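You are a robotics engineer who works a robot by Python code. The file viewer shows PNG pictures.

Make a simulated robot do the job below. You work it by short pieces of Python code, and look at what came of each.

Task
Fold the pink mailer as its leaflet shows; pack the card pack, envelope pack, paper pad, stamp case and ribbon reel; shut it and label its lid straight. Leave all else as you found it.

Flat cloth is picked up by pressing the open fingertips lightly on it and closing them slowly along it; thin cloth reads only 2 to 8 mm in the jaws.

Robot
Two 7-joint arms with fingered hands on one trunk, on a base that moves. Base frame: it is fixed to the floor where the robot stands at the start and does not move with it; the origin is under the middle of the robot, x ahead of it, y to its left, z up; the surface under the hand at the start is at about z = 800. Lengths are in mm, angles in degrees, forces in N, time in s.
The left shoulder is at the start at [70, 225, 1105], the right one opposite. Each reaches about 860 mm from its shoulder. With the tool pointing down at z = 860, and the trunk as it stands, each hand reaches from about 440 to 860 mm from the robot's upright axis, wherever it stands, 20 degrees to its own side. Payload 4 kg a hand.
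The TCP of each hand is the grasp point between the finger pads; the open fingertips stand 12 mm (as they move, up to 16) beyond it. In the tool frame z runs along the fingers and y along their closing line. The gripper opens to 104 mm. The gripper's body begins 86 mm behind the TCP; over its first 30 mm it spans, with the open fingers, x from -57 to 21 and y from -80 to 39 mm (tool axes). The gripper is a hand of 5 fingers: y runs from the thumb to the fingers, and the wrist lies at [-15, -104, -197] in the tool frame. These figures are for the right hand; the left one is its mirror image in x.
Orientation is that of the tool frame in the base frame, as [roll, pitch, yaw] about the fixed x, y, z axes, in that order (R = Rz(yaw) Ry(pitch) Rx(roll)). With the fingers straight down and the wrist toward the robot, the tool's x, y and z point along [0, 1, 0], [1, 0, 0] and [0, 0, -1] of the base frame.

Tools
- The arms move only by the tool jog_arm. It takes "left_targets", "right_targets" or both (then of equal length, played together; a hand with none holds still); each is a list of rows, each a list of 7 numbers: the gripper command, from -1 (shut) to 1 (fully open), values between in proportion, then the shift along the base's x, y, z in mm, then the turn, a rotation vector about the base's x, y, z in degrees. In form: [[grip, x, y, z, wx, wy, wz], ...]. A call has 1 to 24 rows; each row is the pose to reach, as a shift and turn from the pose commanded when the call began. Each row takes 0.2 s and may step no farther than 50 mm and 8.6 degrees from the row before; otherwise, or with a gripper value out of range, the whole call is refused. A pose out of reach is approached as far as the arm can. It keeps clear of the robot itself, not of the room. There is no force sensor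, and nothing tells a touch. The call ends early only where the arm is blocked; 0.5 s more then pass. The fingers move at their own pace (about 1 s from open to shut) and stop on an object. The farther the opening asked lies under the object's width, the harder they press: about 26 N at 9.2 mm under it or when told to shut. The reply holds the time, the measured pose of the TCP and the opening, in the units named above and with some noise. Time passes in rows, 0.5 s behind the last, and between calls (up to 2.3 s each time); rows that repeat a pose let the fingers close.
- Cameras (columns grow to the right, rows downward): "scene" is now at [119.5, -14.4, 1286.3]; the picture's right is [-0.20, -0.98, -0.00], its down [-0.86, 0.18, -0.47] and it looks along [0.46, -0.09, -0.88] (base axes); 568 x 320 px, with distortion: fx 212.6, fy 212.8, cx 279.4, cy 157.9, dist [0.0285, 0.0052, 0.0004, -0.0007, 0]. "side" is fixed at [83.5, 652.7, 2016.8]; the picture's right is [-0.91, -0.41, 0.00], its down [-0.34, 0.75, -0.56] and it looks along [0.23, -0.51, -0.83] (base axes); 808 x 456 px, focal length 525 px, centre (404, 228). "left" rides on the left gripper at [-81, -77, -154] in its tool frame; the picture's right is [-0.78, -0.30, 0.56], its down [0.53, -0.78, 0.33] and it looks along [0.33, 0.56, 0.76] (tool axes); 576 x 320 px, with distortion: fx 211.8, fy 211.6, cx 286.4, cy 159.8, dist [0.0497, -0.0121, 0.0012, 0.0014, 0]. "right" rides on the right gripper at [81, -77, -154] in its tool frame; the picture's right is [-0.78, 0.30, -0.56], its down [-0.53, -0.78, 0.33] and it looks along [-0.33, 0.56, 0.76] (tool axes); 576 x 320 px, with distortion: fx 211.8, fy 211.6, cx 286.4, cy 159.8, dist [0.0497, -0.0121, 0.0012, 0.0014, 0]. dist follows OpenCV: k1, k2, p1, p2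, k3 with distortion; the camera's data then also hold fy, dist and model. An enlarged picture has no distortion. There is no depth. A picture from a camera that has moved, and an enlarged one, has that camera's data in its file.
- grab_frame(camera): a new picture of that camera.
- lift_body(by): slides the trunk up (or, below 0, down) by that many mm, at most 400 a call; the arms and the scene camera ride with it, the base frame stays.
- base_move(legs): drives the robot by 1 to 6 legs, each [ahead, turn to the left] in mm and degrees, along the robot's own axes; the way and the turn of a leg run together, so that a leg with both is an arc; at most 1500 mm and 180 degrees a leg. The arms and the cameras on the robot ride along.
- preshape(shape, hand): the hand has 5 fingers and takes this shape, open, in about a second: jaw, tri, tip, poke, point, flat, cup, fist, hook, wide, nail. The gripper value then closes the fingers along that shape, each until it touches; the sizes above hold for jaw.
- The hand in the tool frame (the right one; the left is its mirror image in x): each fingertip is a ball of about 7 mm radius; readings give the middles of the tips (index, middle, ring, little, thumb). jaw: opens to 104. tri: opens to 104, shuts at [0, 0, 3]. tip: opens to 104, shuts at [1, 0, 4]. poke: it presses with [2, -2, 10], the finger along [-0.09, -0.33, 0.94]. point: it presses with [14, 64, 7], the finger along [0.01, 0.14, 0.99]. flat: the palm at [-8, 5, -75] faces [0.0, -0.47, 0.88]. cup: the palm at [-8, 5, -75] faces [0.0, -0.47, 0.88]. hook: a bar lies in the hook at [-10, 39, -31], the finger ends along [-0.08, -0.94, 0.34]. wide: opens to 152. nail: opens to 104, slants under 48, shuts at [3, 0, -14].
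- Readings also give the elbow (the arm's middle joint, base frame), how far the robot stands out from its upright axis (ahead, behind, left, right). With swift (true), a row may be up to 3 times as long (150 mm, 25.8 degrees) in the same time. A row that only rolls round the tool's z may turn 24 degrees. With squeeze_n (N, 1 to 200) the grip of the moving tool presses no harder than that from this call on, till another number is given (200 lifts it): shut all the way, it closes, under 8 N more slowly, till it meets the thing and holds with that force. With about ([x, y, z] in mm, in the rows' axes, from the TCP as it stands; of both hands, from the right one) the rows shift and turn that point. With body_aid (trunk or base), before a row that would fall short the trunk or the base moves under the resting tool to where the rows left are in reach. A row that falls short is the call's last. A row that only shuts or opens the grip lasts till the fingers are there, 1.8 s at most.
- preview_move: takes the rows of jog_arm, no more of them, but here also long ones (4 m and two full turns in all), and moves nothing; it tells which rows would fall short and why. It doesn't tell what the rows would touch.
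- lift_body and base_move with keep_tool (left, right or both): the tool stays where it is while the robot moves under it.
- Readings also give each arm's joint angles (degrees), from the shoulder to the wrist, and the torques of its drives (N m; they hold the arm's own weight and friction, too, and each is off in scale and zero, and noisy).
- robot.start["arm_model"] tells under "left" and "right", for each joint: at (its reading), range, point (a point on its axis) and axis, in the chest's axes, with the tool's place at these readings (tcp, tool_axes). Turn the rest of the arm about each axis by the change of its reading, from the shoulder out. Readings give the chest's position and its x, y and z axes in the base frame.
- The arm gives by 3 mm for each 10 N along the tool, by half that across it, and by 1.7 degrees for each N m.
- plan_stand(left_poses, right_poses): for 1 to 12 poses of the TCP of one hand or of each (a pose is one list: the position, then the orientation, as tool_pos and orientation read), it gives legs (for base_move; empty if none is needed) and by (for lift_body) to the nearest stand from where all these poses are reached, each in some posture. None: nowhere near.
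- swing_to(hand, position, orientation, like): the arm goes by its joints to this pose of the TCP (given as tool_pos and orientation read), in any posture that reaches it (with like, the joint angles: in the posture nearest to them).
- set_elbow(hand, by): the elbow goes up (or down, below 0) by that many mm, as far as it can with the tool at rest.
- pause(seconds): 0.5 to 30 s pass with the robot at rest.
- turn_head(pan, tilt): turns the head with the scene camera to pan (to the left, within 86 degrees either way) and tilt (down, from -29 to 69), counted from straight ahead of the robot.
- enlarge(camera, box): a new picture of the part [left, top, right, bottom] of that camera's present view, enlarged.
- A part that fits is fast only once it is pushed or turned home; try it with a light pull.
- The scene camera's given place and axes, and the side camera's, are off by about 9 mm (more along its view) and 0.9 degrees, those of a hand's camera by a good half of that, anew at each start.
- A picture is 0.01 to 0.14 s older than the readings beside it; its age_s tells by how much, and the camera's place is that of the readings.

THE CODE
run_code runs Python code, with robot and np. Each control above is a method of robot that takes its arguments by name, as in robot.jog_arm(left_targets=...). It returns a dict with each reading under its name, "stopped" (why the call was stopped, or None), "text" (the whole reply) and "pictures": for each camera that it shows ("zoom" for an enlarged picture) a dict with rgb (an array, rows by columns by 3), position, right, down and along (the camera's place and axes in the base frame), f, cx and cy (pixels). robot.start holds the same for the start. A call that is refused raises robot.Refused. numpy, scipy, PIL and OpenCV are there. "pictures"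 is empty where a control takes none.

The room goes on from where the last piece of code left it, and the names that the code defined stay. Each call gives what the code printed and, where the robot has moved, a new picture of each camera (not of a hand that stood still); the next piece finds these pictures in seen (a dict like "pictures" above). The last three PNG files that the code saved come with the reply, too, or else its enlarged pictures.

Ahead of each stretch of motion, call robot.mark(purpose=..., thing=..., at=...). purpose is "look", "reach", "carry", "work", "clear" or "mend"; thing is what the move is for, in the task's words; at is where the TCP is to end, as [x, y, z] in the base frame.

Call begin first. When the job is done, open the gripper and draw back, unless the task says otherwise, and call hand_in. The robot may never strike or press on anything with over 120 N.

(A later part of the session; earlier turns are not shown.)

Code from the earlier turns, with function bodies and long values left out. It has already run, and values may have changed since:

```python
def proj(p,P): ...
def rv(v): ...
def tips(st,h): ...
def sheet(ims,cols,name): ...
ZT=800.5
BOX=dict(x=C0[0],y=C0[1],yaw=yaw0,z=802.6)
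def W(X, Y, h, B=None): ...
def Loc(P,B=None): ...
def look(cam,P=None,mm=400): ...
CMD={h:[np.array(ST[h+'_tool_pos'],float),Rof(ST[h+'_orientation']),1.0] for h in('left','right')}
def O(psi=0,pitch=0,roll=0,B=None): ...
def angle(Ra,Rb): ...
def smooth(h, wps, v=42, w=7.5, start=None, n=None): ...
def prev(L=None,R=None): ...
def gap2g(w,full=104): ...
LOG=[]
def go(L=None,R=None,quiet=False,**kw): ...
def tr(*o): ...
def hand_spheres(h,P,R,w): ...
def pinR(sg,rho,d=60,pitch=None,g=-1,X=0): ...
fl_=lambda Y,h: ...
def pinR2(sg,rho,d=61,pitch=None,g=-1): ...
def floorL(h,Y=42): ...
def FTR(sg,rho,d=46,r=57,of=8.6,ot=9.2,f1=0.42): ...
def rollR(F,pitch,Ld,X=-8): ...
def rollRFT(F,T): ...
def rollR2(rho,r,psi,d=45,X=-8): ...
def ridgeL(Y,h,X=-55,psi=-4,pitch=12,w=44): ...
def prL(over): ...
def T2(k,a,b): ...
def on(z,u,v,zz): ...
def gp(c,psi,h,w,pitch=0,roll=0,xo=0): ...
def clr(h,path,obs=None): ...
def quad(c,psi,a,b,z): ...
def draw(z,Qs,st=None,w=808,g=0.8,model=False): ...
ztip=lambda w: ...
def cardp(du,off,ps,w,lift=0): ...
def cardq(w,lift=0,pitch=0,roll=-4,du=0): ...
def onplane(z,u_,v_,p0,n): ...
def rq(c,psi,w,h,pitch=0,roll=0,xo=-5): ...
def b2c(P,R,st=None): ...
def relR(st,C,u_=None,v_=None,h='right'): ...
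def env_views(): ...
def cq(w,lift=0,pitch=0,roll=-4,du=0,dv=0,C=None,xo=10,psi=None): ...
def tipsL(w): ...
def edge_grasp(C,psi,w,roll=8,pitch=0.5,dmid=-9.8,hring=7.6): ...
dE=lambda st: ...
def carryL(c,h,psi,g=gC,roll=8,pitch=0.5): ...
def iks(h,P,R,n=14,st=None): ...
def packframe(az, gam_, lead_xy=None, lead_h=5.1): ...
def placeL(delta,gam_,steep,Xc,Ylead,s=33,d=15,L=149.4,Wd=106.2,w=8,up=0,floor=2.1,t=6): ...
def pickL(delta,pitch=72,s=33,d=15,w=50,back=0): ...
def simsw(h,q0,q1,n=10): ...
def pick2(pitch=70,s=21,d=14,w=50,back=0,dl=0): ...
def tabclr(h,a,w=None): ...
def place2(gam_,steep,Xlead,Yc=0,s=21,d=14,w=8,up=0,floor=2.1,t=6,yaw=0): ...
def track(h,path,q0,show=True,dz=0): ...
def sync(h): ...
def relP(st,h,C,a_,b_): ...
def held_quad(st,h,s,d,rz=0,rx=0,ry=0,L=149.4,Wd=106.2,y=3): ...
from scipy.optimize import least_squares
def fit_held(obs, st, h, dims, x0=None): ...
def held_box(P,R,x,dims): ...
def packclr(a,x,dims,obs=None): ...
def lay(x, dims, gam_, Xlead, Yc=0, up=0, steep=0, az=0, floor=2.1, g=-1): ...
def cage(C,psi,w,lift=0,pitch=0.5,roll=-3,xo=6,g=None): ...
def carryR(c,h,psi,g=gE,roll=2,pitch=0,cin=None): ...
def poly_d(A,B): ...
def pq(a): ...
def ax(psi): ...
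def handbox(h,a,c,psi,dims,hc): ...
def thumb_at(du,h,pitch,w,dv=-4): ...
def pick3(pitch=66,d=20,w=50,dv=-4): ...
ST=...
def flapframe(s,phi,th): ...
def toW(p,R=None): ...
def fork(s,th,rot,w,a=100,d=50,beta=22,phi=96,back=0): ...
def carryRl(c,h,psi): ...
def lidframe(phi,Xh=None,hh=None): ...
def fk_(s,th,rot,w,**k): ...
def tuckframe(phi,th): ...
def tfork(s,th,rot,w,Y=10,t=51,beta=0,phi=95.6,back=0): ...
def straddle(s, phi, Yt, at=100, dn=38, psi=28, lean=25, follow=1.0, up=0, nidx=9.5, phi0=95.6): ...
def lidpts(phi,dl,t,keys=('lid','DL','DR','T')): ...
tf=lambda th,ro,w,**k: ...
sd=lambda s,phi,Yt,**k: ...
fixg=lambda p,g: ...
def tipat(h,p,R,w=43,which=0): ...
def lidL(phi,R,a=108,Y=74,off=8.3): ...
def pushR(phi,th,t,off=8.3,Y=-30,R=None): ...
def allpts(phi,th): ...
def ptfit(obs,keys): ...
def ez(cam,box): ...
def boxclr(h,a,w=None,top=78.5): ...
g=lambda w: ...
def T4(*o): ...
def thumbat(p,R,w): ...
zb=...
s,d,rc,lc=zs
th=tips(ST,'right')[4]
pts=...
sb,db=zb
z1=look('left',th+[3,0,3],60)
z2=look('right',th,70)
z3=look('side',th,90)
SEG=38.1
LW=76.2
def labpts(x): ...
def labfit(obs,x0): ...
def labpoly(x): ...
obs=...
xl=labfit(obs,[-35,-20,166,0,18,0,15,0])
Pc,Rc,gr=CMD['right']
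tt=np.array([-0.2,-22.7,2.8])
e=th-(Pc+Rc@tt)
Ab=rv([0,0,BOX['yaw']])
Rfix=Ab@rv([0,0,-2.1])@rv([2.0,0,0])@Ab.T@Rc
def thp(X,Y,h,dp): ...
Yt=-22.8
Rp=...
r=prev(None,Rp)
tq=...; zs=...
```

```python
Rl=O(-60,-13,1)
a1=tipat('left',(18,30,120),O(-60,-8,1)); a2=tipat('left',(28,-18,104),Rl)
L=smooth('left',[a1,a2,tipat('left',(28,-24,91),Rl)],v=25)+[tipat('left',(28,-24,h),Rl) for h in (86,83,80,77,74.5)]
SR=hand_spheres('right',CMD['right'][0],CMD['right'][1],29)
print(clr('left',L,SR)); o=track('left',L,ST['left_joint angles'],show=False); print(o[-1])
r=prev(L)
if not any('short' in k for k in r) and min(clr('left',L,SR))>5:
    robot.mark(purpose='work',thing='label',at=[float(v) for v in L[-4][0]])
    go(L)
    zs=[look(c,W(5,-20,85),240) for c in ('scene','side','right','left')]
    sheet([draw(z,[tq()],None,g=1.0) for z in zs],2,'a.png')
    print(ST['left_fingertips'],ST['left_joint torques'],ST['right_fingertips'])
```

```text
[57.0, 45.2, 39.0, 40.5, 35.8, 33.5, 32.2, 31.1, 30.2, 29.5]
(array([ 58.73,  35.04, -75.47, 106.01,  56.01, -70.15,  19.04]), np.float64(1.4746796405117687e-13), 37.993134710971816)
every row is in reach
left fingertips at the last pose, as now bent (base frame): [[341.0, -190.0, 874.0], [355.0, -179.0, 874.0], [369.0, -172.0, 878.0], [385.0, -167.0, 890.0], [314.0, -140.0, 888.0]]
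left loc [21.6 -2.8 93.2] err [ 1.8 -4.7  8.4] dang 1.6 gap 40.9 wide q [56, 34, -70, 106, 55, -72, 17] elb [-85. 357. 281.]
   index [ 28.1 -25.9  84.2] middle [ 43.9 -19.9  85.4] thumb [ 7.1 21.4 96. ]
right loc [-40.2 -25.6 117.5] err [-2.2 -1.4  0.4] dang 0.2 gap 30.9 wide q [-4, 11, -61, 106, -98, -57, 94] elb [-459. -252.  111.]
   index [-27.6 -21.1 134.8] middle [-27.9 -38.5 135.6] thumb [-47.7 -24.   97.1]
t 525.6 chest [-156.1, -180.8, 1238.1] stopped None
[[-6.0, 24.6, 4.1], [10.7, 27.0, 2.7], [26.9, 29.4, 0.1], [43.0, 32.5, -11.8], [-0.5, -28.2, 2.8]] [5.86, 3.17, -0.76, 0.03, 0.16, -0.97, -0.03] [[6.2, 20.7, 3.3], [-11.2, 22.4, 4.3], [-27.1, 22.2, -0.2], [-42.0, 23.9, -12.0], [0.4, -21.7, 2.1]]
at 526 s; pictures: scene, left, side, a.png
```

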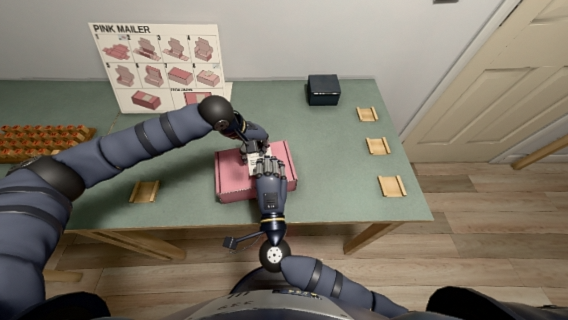

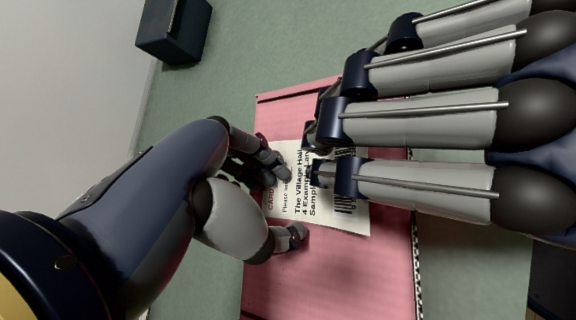

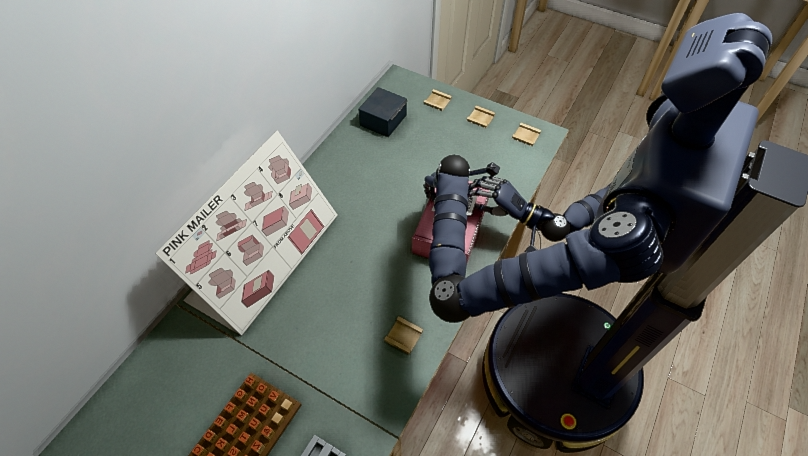

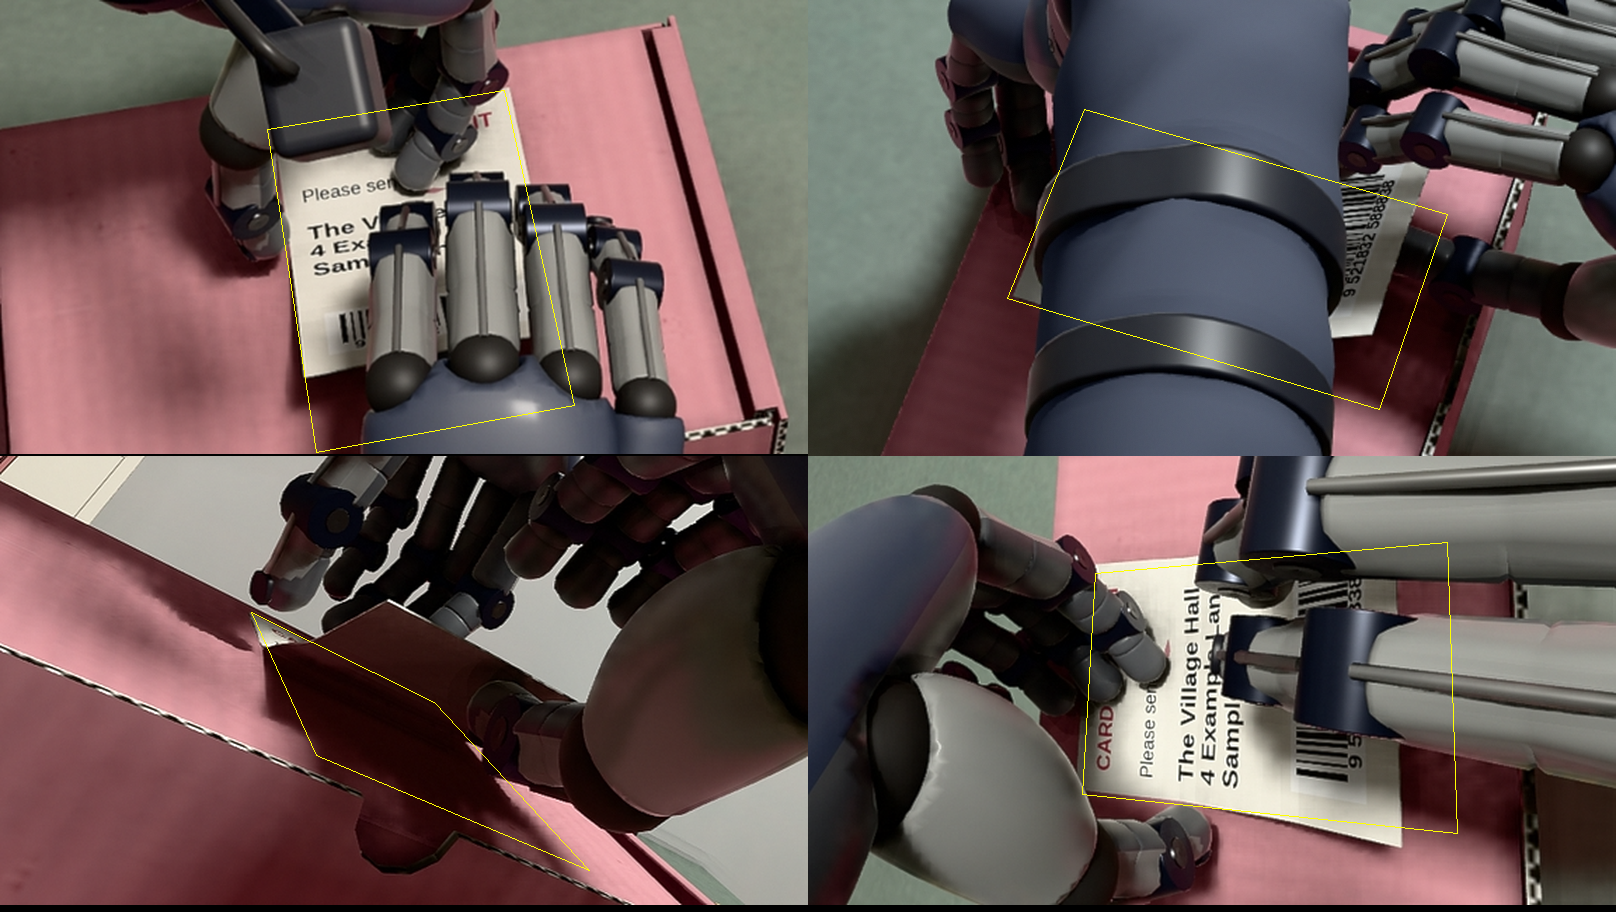

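```python
Rp=[thp(-46-dx,Yt,95.5,10+dx*0.2) for dx in (2,4.5,7,9.5,12,14.5,17,20)]
print([boxclr('right',a)[0] for a in Rp])
robot.mark(purpose='mend',thing='label',at=[float(v) for v in Rp[-1][0]])
go(None,Rp)
zs=[look(c,W(-10,-20,85),240) for c in ('scene','side','right','left')]
sheet([draw(z,[tq()],None,g=1.0) for z in zs],2,'a.png')
print(ST['left_fingertips'],ST['left_joint torques'],ST['right_fingertips'],ST['right_joint torques'],LOG[-2]['right_joint torques'])
```

```text
[6.5, 6.7, 6.9, 7.2, 7.8, 8.6, 8.7, 8.8]
left loc [21.5 -0.8 94.3] err [ 1.7 -2.7  9.5] dang 1.6 gap 42.5 wide q [56, 34, -70, 107, 55, -72, 17] elb [-84. 359. 280.]
   index [ 30.4 -26.2  84.7] middle [ 45.3 -19.5  83.9] thumb [ 7.  23.4 97.1]
right loc [-57.1 -25.5 117.7] err [-0.6 -1.3  1.1] dang 0.4 gap 31.0 wide q [-7, 12, -60, 110, -95, -56, 88] elb [-480. -253.  112.]
   index [-43.4 -20.9 134.1] middle [-43.6 -38.4 134.9] thumb [-66.  -24.5  97.2]
t 528.4 chest [-157.1, -179.3, 1237.1] stopped None
[[-5.0, 27.9, 4.1], [11.3, 29.6, 4.8], [26.9, 29.4, 0.1], [43.0, 32.5, -11.8], [-0.5, -28.2, 2.8]] [5.97, 1.6, -0.43, -1.47, -0.19, -0.32, -0.02] [[6.2, 20.7, 3.3], [-11.2, 22.4, 4.3], [-27.1, 22.2, -0.2], [-42.0, 23.9, -12.0], [-0.3, -22.2, 2.5]] [3.23, -3.02, 0.13, 7.03, -0.9, 0.05, -0.01] [3.52, -2.87, 0.41, 7.18, -0.79, -0.05, -0.04]
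at 528 s; pictures: scene, right, side, a.png
```

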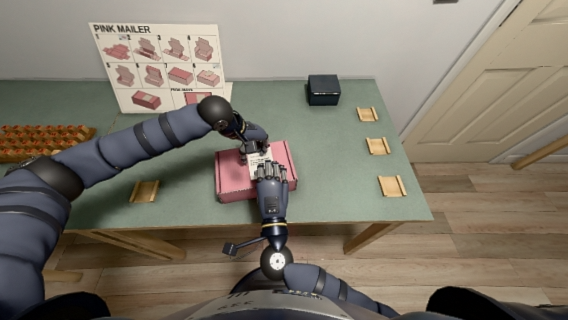

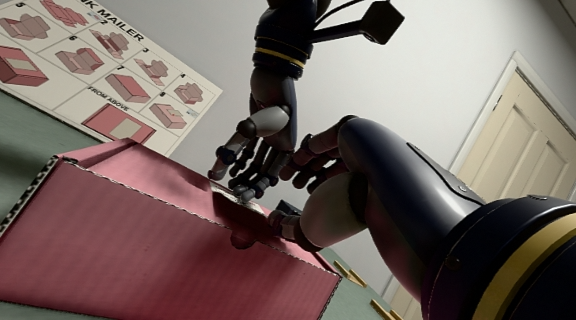

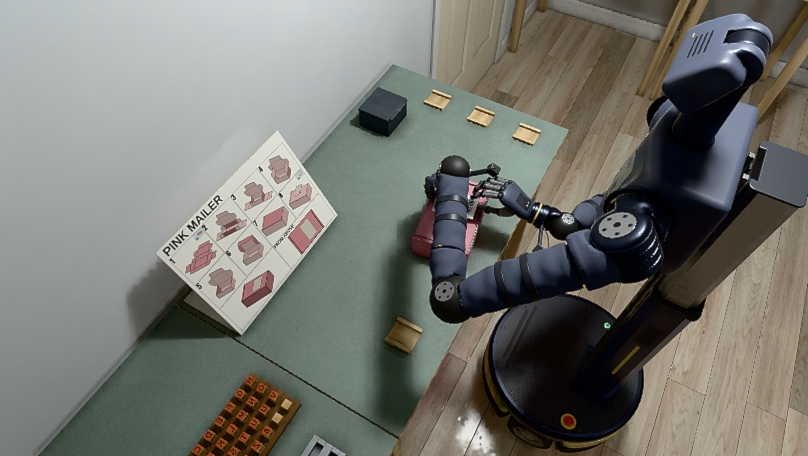

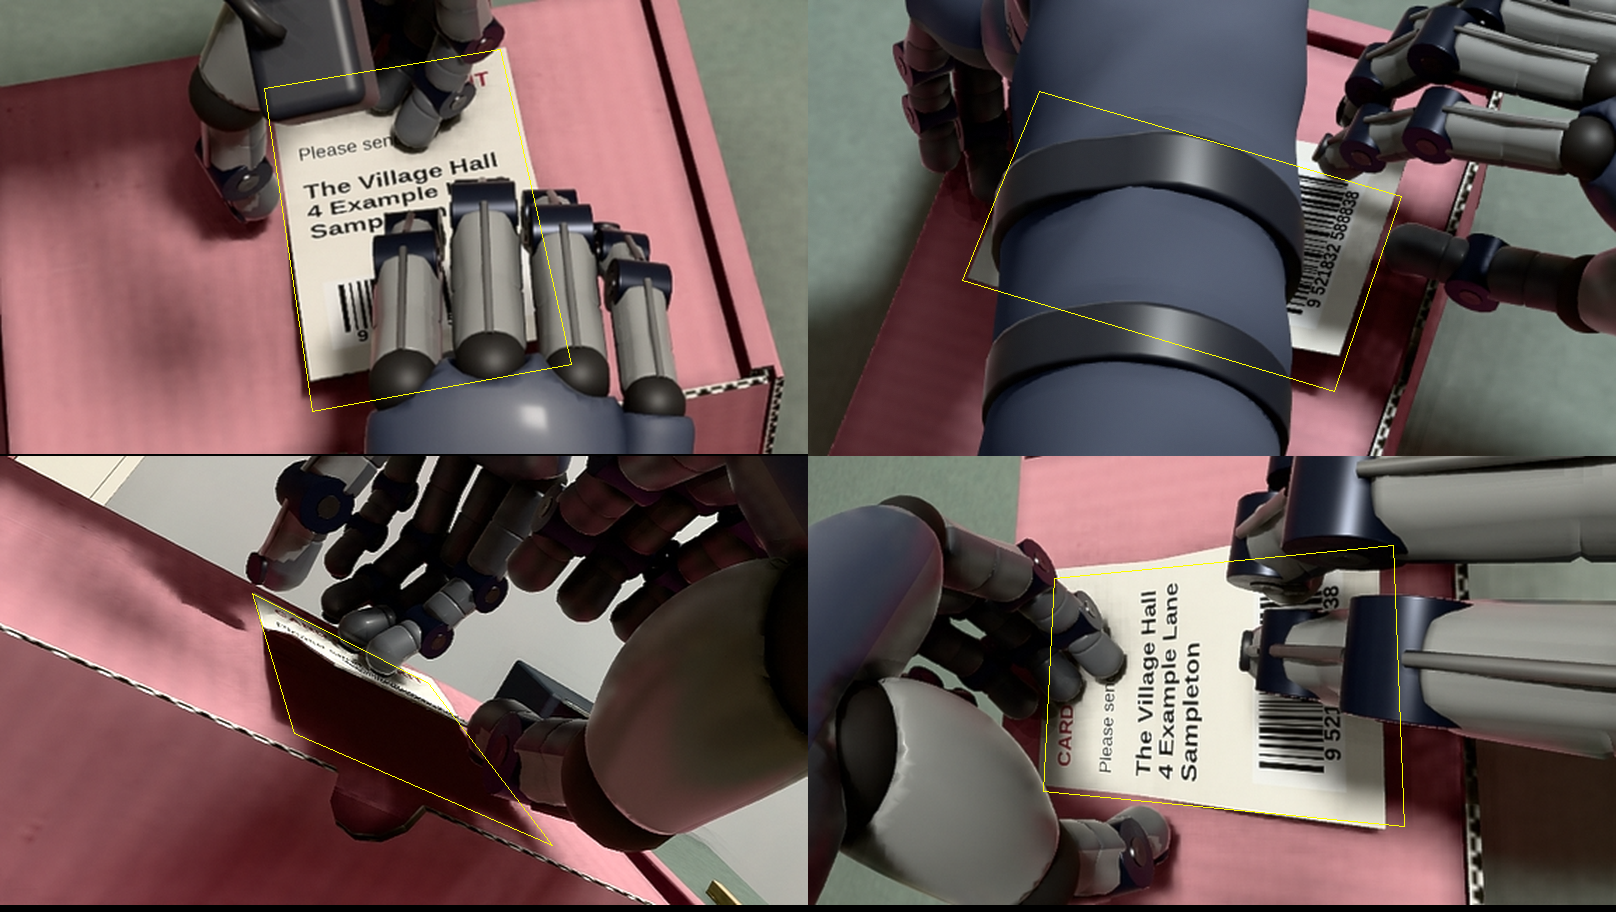

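```python
Rp=[thp(-72,Yt,95.5,15),thp(-82,Yt-1,96,16)]
Rp+=smooth('right',[(W(-98,-40,122),O(-4,56,0),gap2g(38,152)),(W(-118,-85,132),O(4,52,0),gap2g(52,152))],v=26,start=Rp[-1])
print([boxclr('right',a)[0] for a in Rp]); o=track('right',Rp,ST['right_joint angles']); r=prev(None,Rp)
if not any('short' in k for k in r):
    robot.mark(purpose='clear',thing='label',at=[float(v) for v in Rp[-1][0]])
    go(None,Rp)
    zs=[look(c,W(-10,-20,80),240) for c in ('scene','side','right','left')]
    sheet([draw(z,[tq()],None,g=1.0) for z in zs],2,'a.png')
```

```text
[9.6, 10.5, 23.6, 36.7, 48.2, 56.3]
[ 250 -196  917] [ -7  12 -61 111 -93 -57  86] 0.0 33
[ 241 -197  917] [ -8  13 -62 113 -92 -58  85] 0.0 31
[ 222 -208  921] [-10  17 -63 117 -90 -58  83] 0.0 27
[ 211 -222  924] [-11  22 -63 122 -87 -56  82] 0.0 22
[ 203 -239  928] [-11  28 -62 127 -82 -54  81] 0.0 17
[ 200 -261  933] [-11  34 -60 131 -77 -51  81] 0.0 13
every row is in reach
right fingertips at the last pose, as now bent (base frame): [[214.0, -253.0, 947.0], [217.0, -270.0, 948.0], [217.0, -286.0, 950.0], [211.0, -302.0, 959.0], [187.0, -263.0, 913.0]]
left loc [21.5 -0.3 94.6] err [ 1.7 -2.2  9.8] dang 1.6 gap 42.2 wide q [56, 34, -70, 107, 55, -72, 17] elb [-84. 359. 280.]
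   index [ 30.7 -27.4  84.5] middle [ 44.2 -19.8  85.1] thumb [ 7.1 23.9 97.4]
right loc [-117.9  -86.4  132.7] err [ 0.1 -1.4  0.7] dang 0.3 gap 51.0 wide q [-15, 33, -56, 131, -78, -47, 80] elb [-528. -358.  156.]
   index [-94.9 -79.1 156.3] middle [-93.5 -95.2 156.4] thumb [-136.2  -87.4  104. ]
t 530.2 chest [-157.3, -178.8, 1237.1] stopped None
at 530 s; pictures: scene, right, side, a.png
```

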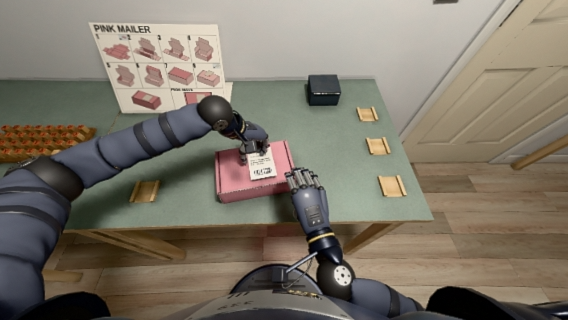

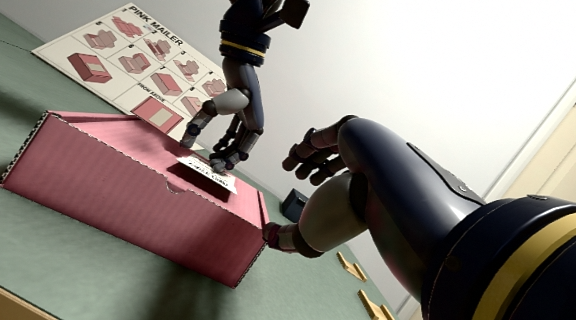

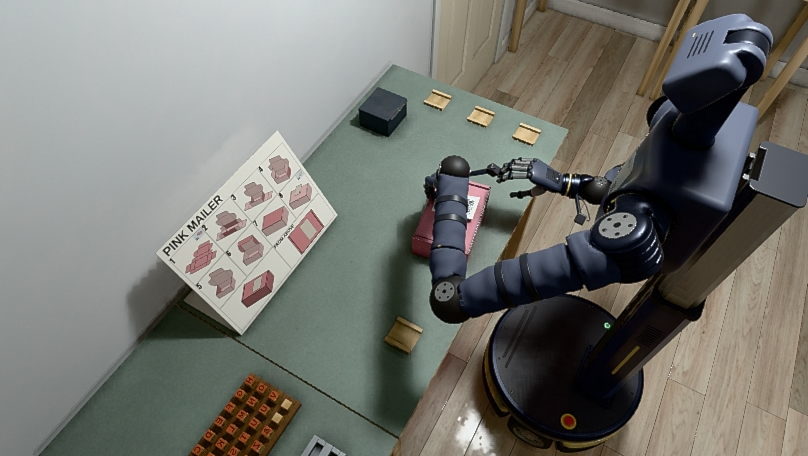

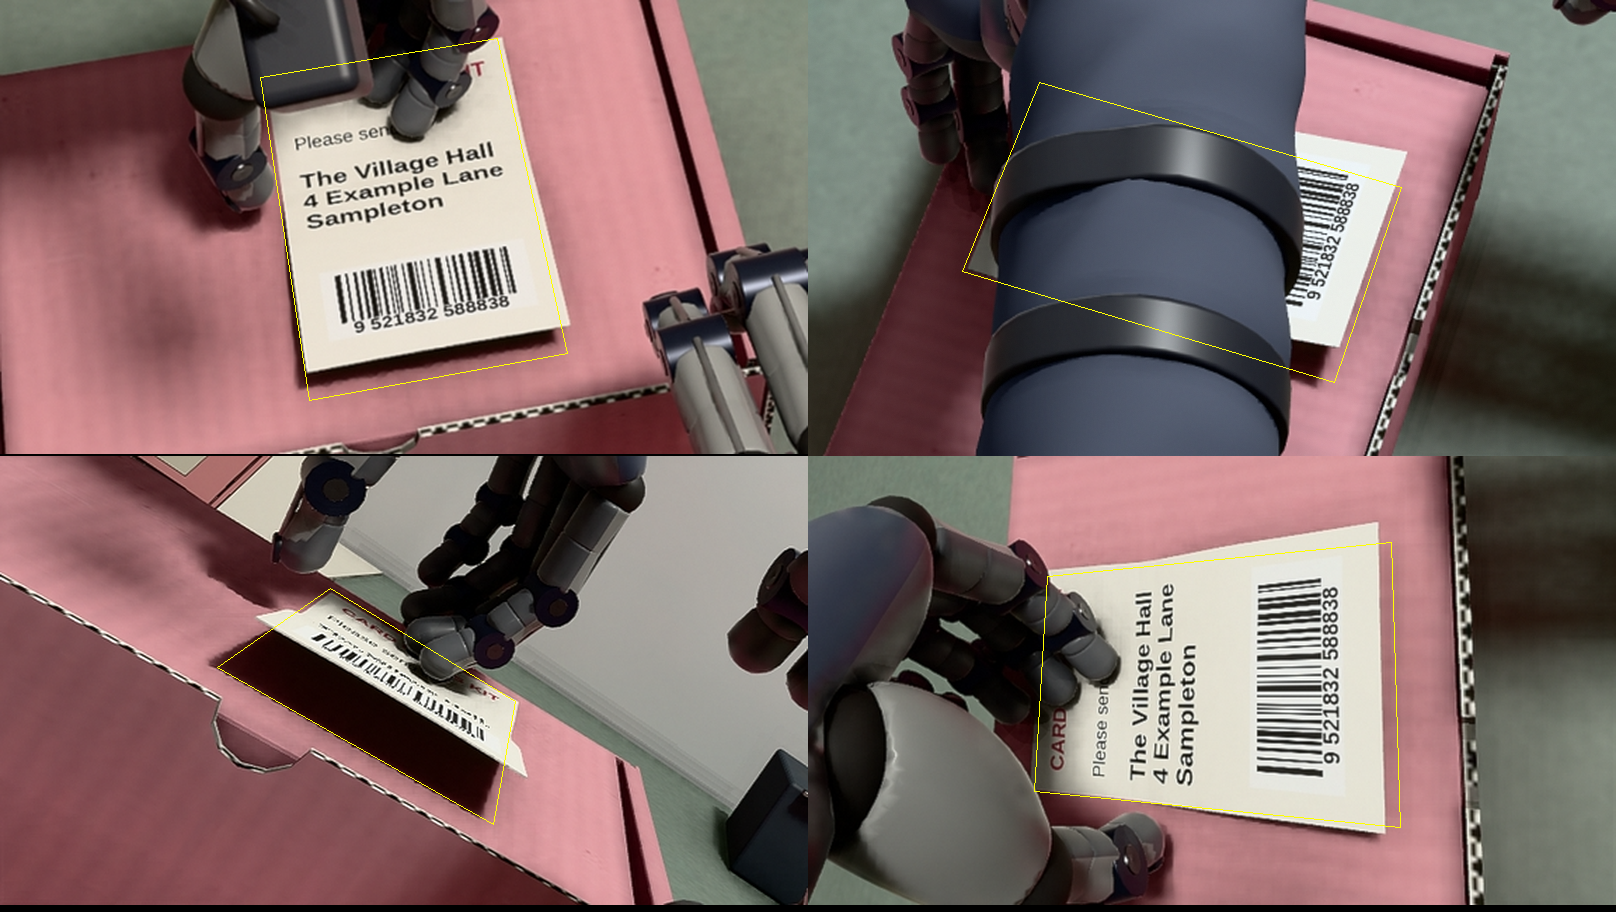

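```python
L=[tipat('left',(28,-24,h),Rl) for h in (78,82,86,92)]+[tipat('left',(25,-24,99),Rl)]
robot.mark(purpose='work',thing='label',at=[float(v) for v in tipat('left',(-8,-24,84),Rl)[0]])
go(L)
zs=[look(c,W(0,-20,80),240) for c in ('scene','side','right','left')]
sheet([draw(z,[tq()],None,g=1.0) for z in zs],2,'a.png')
```

```text
left loc [ 19.2   0.4 108.5] err [ 2.4 -1.5 -0.8] dang 0.2 gap 44.1 wide q [57, 34, -70, 108, 56, -76, 18] elb [-86. 354. 289.]
   index [ 27.9 -27.4  97.2] middle [ 41.6 -18.4  97.8] thumb [  4.8  24.6 112.1]
right loc [-116.1  -87.8  131.2] err [ 1.9 -2.8 -0.8] dang 0.2 gap 50.9 wide q [-15, 32, -56, 131, -78, -47, 80] elb [-531. -361.  155.]
   index [-93.1 -80.6 154.8] middle [-91.7 -96.8 154.9] thumb [-134.4  -88.8  102.5]
t 531.7 chest [-153.6, -180.5, 1237.1] stopped None
at 532 s; pictures: scene, left, side, a.png
```

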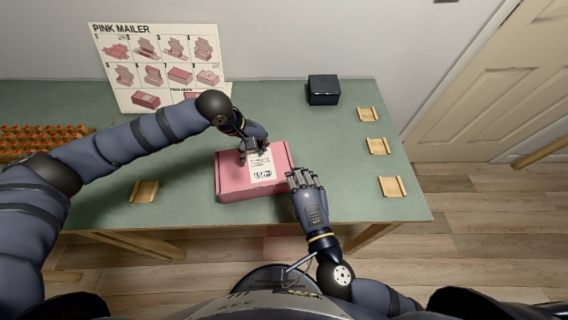

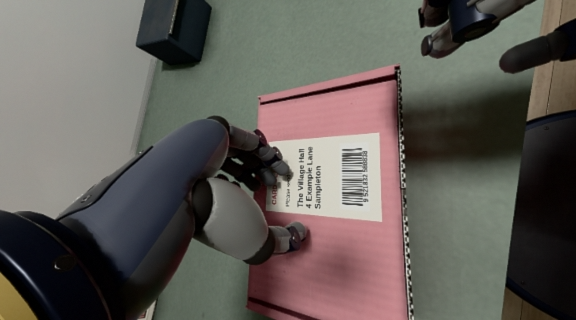

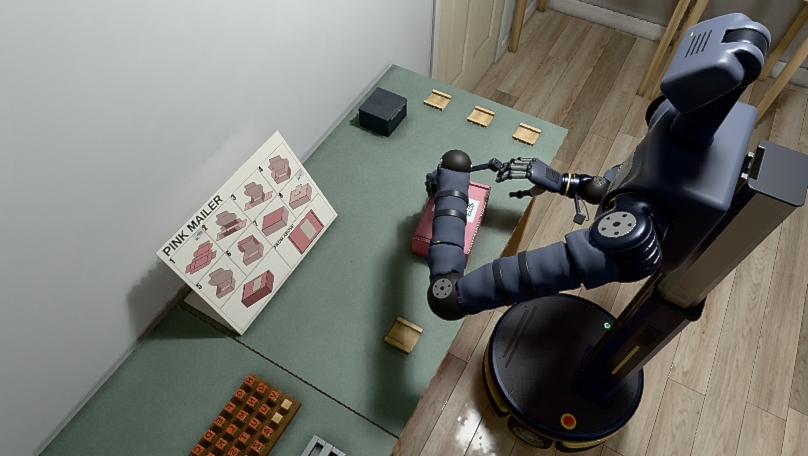

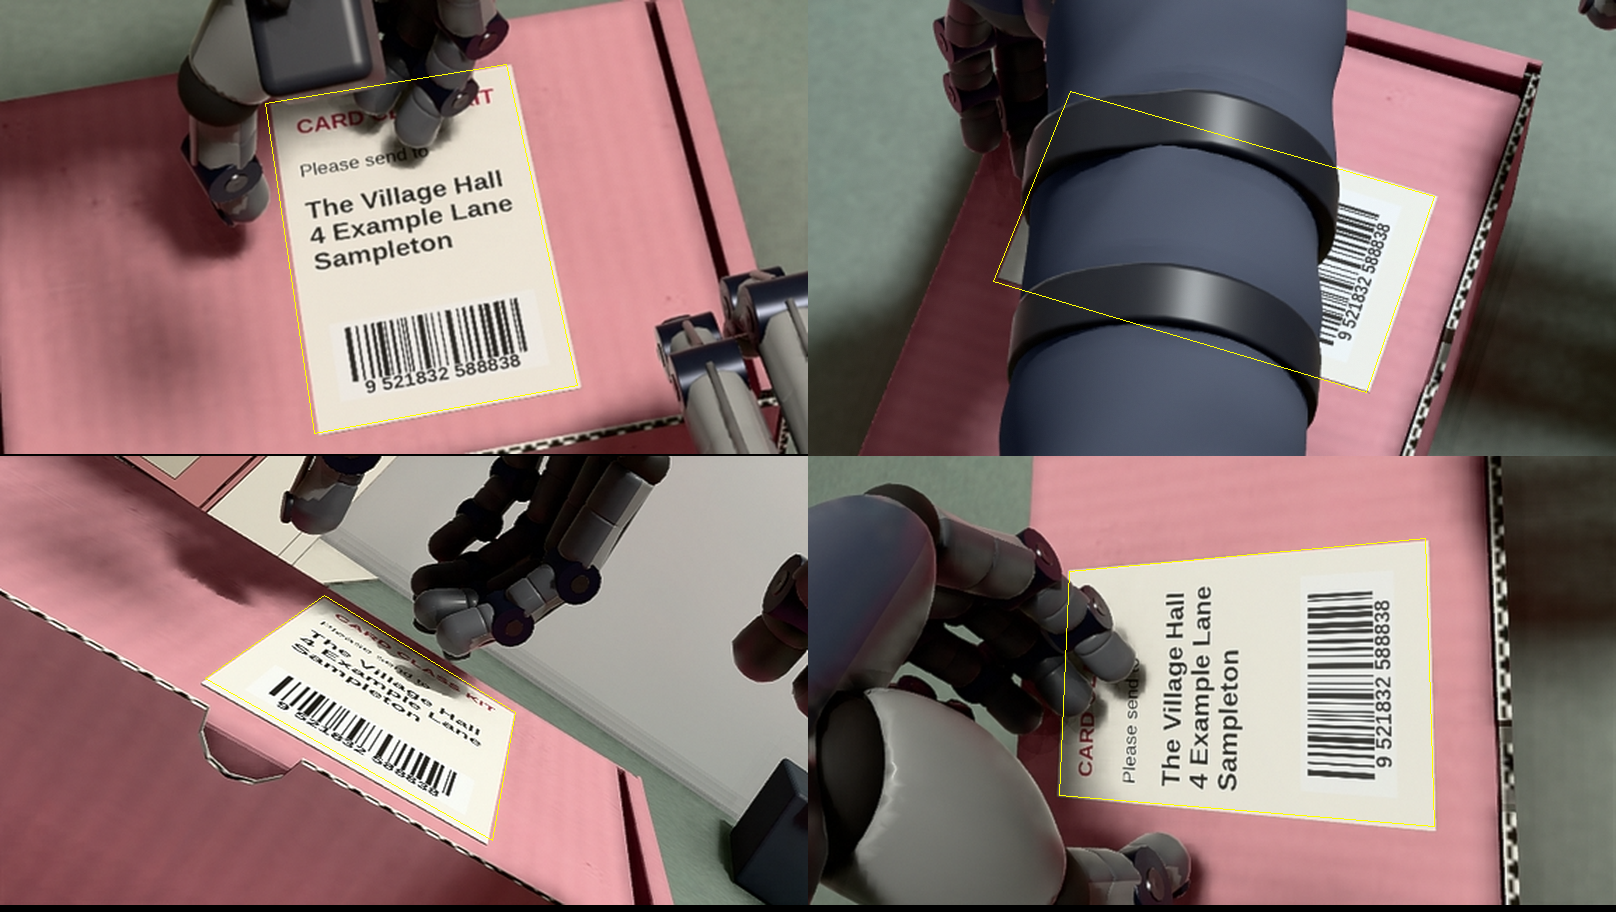

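```python
Rl=O(-60,-12,1)
L=[tipat('left',p,Rl) for p in ((8,-23,98),(-7,-22.5,92),(-9,-22.5,86),(-9,-22.5,83.3),(-9,-22.5,81.5),(-9,-22.5,79.5),(-9,-22.5,77.3))]
SR=hand_spheres('right',CMD['right'][0],CMD['right'][1],52)
print(clr('left',L,SR)); r=prev(L)
if not any('short' in k for k in r):
    robot.mark(purpose='work',thing='label',at=[float(v) for v in L[-4][0]])
    go(L)
    zs=[look(c,W(0,-20,80),200) for c in ('scene','side','right','left')]
    sheet([draw(z,[tq()],None,g=1.0) for z in zs],2,'a.png')
    print(ST['left_fingertips'],ST['left_joint torques'],LOG[-2]['left_joint torques'])
```

```text
[90.8, 83.1, 78.6, 76.8, 75.6, 74.3, 72.8]
every row is in reach
left fingertips at the last pose, as now bent (base frame): [[305.0, -192.0, 876.0], [318.0, -182.0, 877.0], [332.0, -173.0, 881.0], [348.0, -169.0, 893.0], [277.0, -142.0, 890.0]]
left loc [-14.9  -0.5  91.6] err [ 2.4 -4.   4.4] dang 1.0 gap 42.5 wide q [53, 36, -71, 114, 51, -74, 23] elb [-95. 368. 274.]
   index [ -7.2 -24.9  82.4] middle [  8.5 -17.3  84.3] thumb [-29.5  23.7  94.2]
right loc [-115.6  -87.5  131.1] err [ 2.4 -2.5 -0.9] dang 0.2 gap 50.9 wide q [-15, 32, -56, 131, -78, -47, 80] elb [-532. -358.  157.]
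   index [-92.6 -80.3 154.7] middle [-91.2 -96.4 154.8] thumb [-133.9  -88.5  102.4]
t 533.6 chest [-154.3, -180.5, 1237.4] stopped None
[[-5.6, 26.3, 4.2], [11.8, 27.2, 2.4], [26.9, 29.4, 0.1], [43.0, 32.5, -11.8], [-0.5, -28.2, 2.8]] [8.55, 3.09, 2.42, 0.71, -0.17, -0.4, -0.09] [14.95, 1.24, 6.09, 2.79, -0.14, 0.48, 0.14]
at 534 s; pictures: scene, left, side, a.png
```

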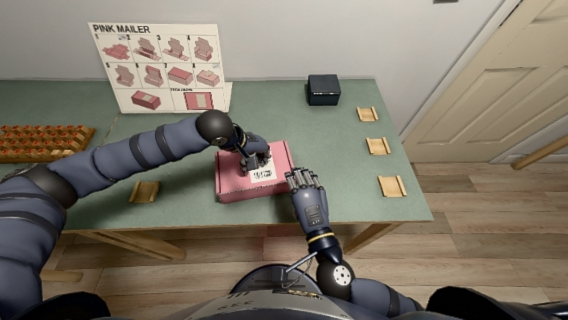

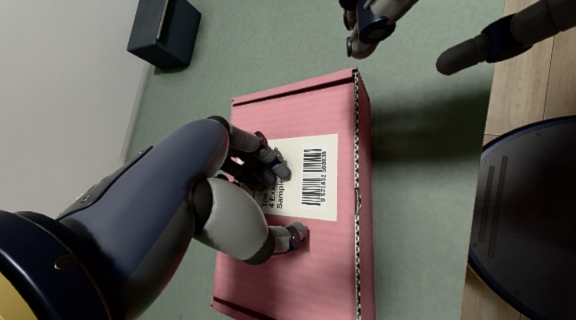

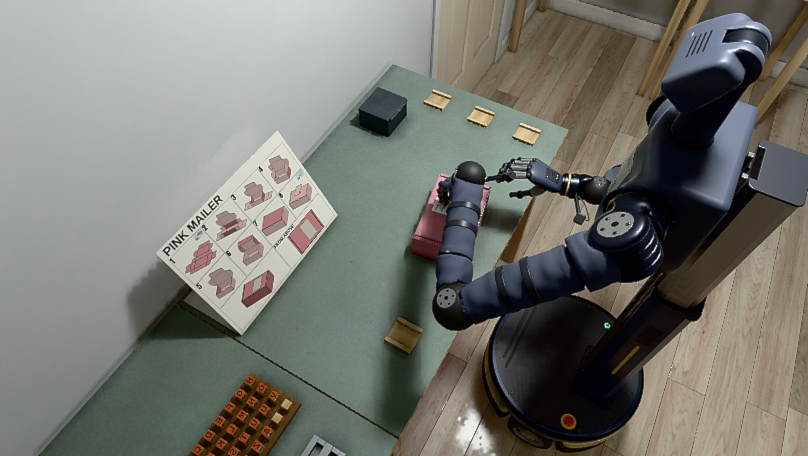

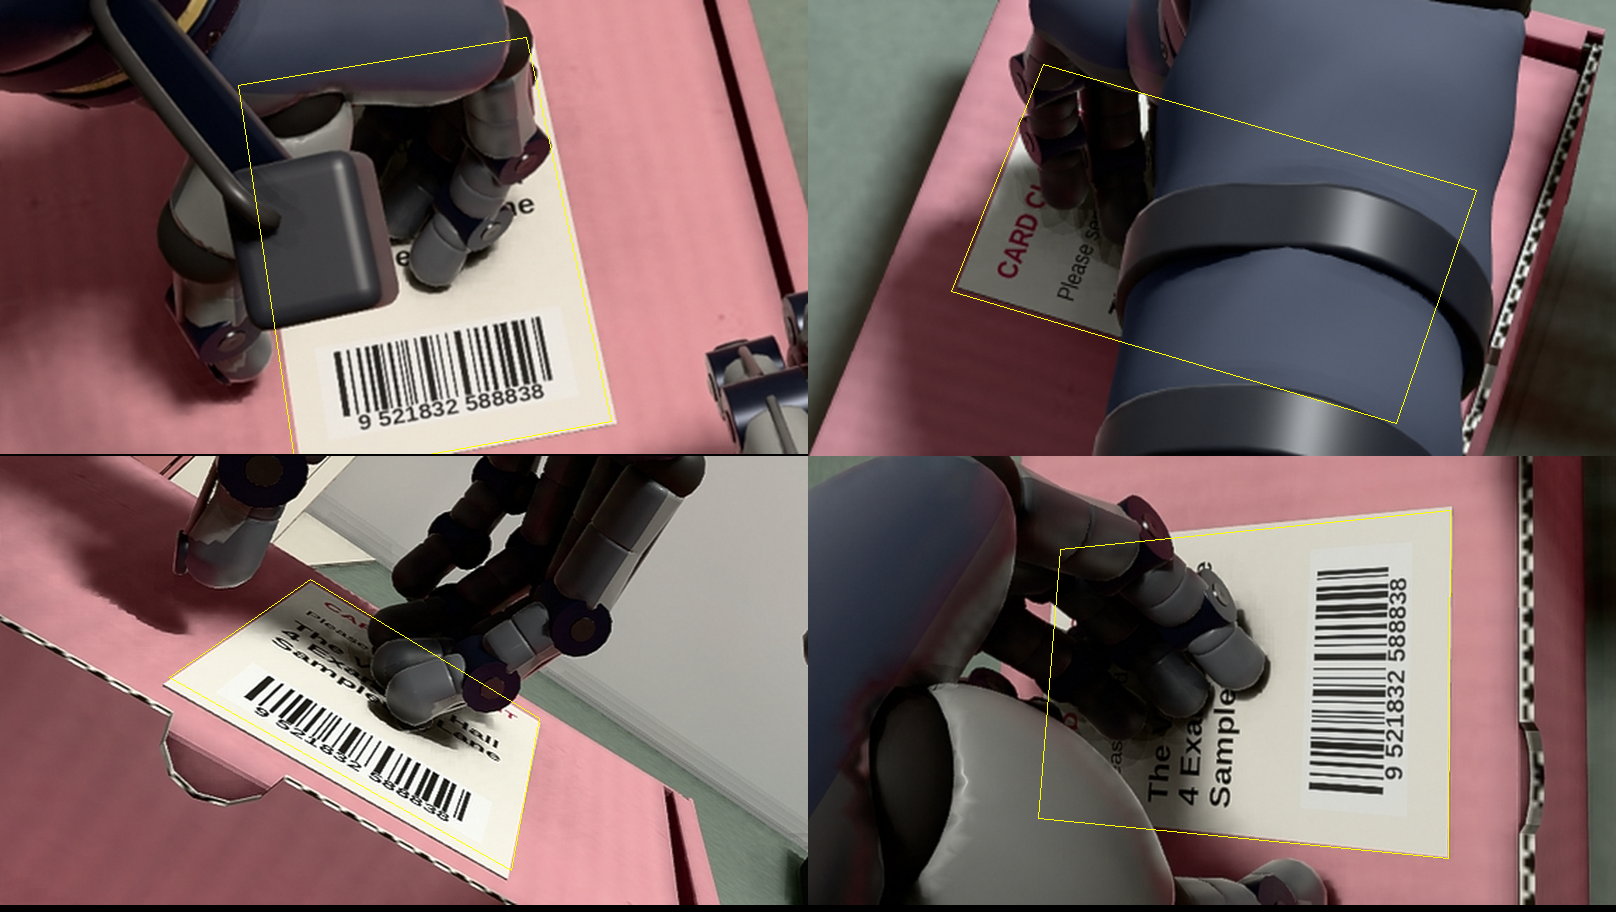

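```python
L=[tipat('left',p,Rl) for p in ((-9,-22.5,82),(-10,-22.5,89),(-22,-22.5,95),(-42,-22.5,91),(-46,-22.5,85),(-46,-22.5,82),(-46,-22.5,79.5),(-46,-22.5,77.3))]
print(clr('left',L,SR),[boxclr('left',a) for a in L]); o=track('left',L,ST['left_joint angles'],show=False); print(o[-1]); r=prev(L)
if not any('short' in k for k in r):
    robot.mark(purpose='work',thing='label',at=[float(v) for v in L[-3][0]])
    go(L)
    zs=[look(c,W(-15,-20,80),200) for c in ('scene','side','right','left')]
    sheet([draw(z,[tq()],None,g=1.0) for z in zs],2,'a.png')
    print(ST['left_fingertips'],ST['left_joint torques'],LOG[-2]['left_joint torques'])
```

```text
[75.9, 80.2, 69.8, 52.2, 48.8, 48.4, 48.2, 48.1] [(-4.1, 0), (2.9, 0), (8.9, 0), (4.9, 0), (-1.1, 0), (-4.1, 0), (-6.6, 0), (-7.5, 0)]
(array([ 55.39,  37.61, -78.01, 120.55,  48.3 , -73.61,  30.85]), np.float64(1.7697981913207203e-13), 23.452669254345196)
every row is in reach
left fingertips at the last pose, as now bent (base frame): [[266.0, -192.0, 877.0], [281.0, -184.0, 878.0], [295.0, -177.0, 881.0], [311.0, -172.0, 893.0], [240.0, -145.0, 890.0]]
left loc [-53.3  -0.2  90. ] err [ 1.1 -3.8  2.8] dang 0.9 gap 42.8 wide q [51, 36, -72, 121, 47, -76, 28] elb [-105.  368.  264.]
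   index [-46.1 -25.1  81.9] middle [-29.8 -17.   82.6] thumb [-67.8  24.   92.7]
right loc [-115.1  -87.3  130.9] err [ 2.9 -2.3 -1.1] dang 0.2 gap 50.9 wide q [-15, 32, -56, 131, -78, -47, 80] elb [-532. -358.  157.]
   index [-92.2 -80.1 154.5] middle [-90.8 -96.3 154.6] thumb [-133.5  -88.3  102.2]
t 535.7 chest [-153.8, -180.3, 1237.4] stopped None
[[-6.3, 26.2, 3.0], [11.8, 27.2, 2.4], [26.9, 29.4, 0.1], [43.0, 32.5, -11.8], [-0.5, -28.2, 2.8]] [8.4, 1.75, 2.89, 1.82, 0.31, -0.06, 0.01] [8.55, 3.09, 2.42, 0.71, -0.17, -0.4, -0.09]
at 536 s; pictures: scene, left, side, a.png
```

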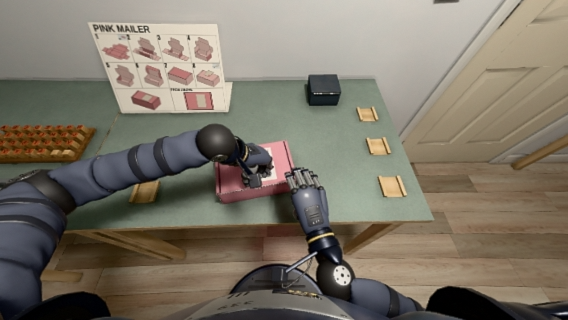

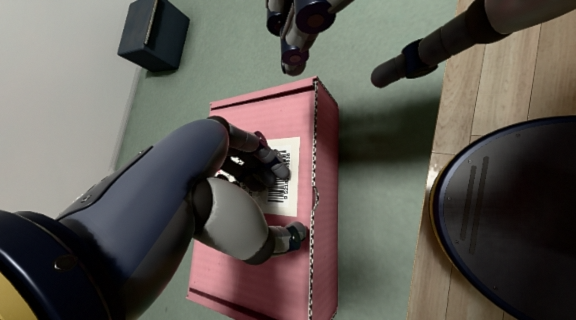

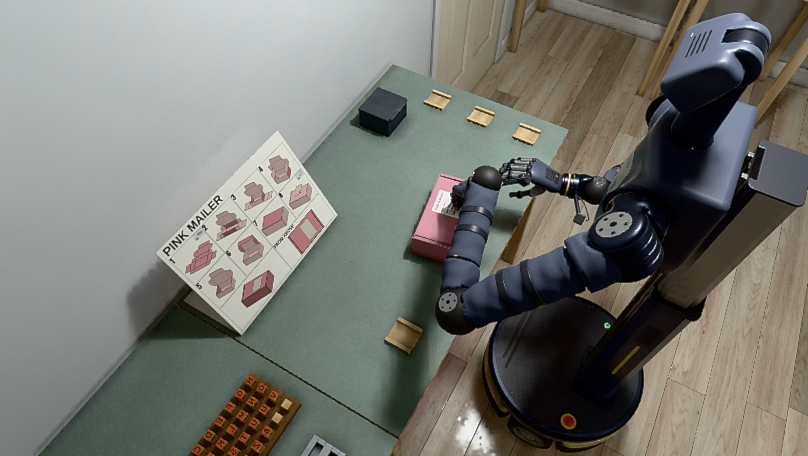

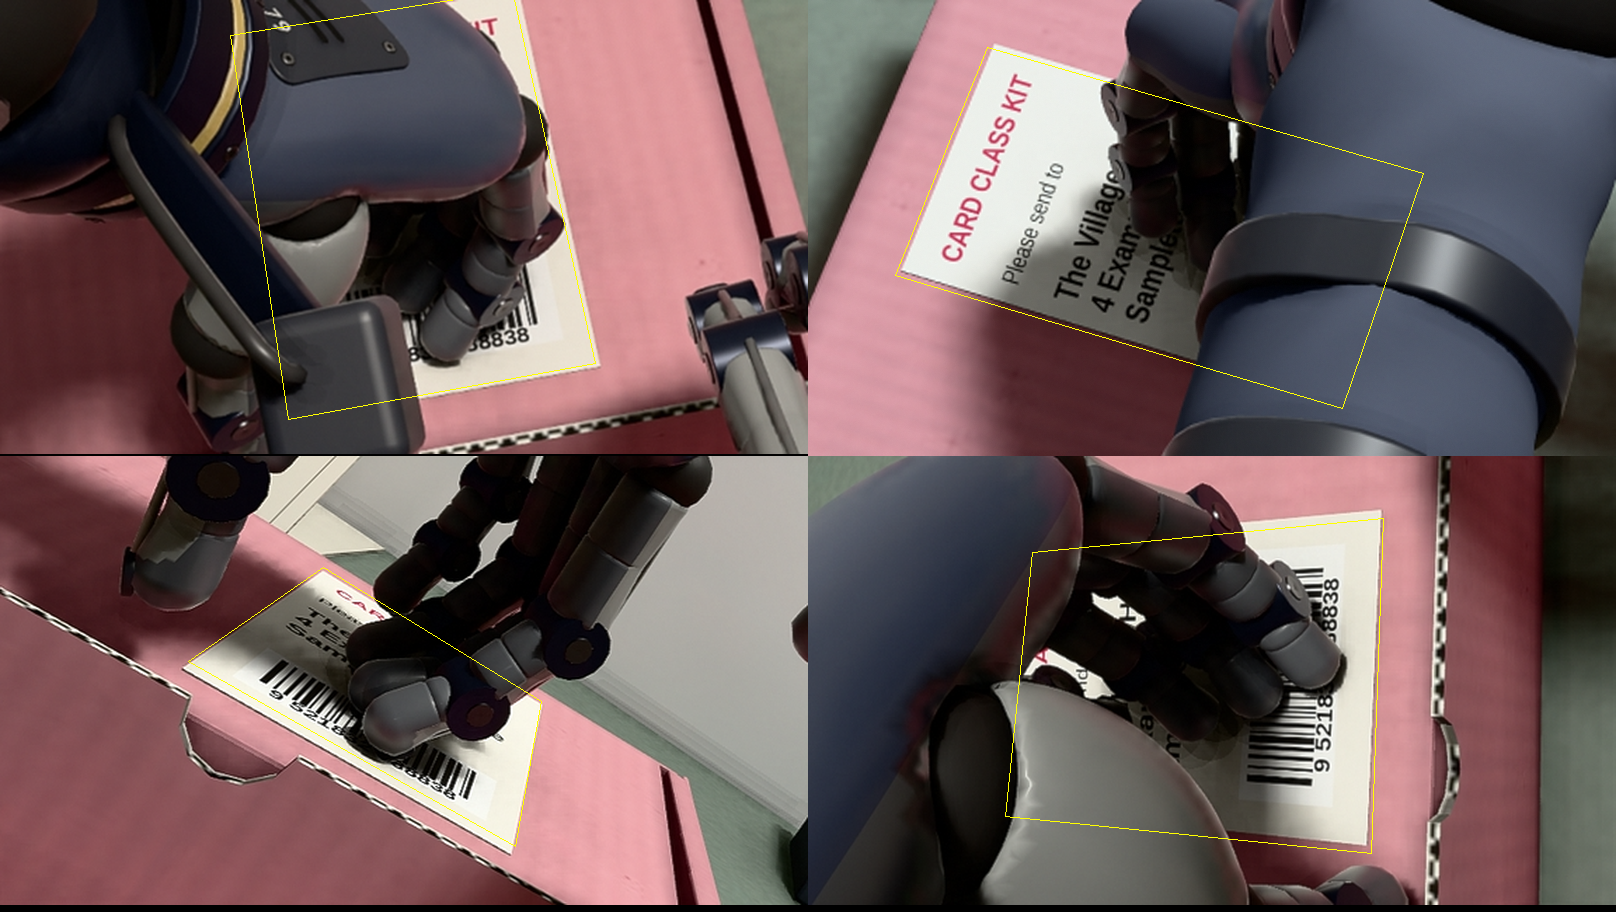

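```python
L=[tipat('left',p,Rl) for p in ((-46,-22.5,82),(-44,-22.5,90),(-25,-22.5,97),(5,-23,98),(24,-23,93),(27,-23,86.5),(27,-23,83),(27,-23,79.5),(27,-23,75.8))]
r=prev(L)
if not any('short' in k for k in r):
    robot.mark(purpose='work',thing='label',at=[float(v) for v in L[-3][0]])
    go(L)
    zs=[look(c,W(-5,-20,80),200) for c in ('scene','side','right','left')]
    sheet([draw(z,[tq()],None,g=1.0) for z in zs],2,'a.png')
    print(ST['left_fingertips'],ST['left_joint torques'])
```

```text
every row is in reach
left fingertips at the last pose, as now bent (base frame): [[339.0, -187.0, 877.0], [354.0, -178.0, 877.0], [368.0, -171.0, 880.0], [384.0, -166.0, 891.0], [313.0, -139.0, 888.0]]
left loc [21.1 -1.4 93.1] err [ 2.4 -4.4  7.4] dang 1.3 gap 42.4 wide q [55, 35, -70, 107, 54, -71, 17] elb [-90. 358. 282.]
   index [ 28.2 -26.3  85.2] middle [ 43.6 -18.5  86. ] thumb [ 6.7 22.9 95.6]
right loc [-115.8  -87.6  131.1] err [ 2.2 -2.6 -0.9] dang 0.3 gap 50.9 wide q [-14, 33, -56, 131, -78, -48, 81] elb [-526. -359.  156.]
   index [-92.8 -80.3 154.7] middle [-91.4 -96.4 154.8] thumb [-134.1  -88.6  102.4]
t 538.0 chest [-156.7, -180.9, 1237.7] stopped None
[[-6.3, 26.2, 3.0], [11.0, 26.9, 2.3], [26.9, 29.4, 0.1], [43.0, 32.5, -11.8], [-0.5, -28.2, 2.8]] [7.98, 3.35, 1.18, 0.05, -0.21, -0.77, -0.06]
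at 538 s; pictures: scene, left, side, a.png
```

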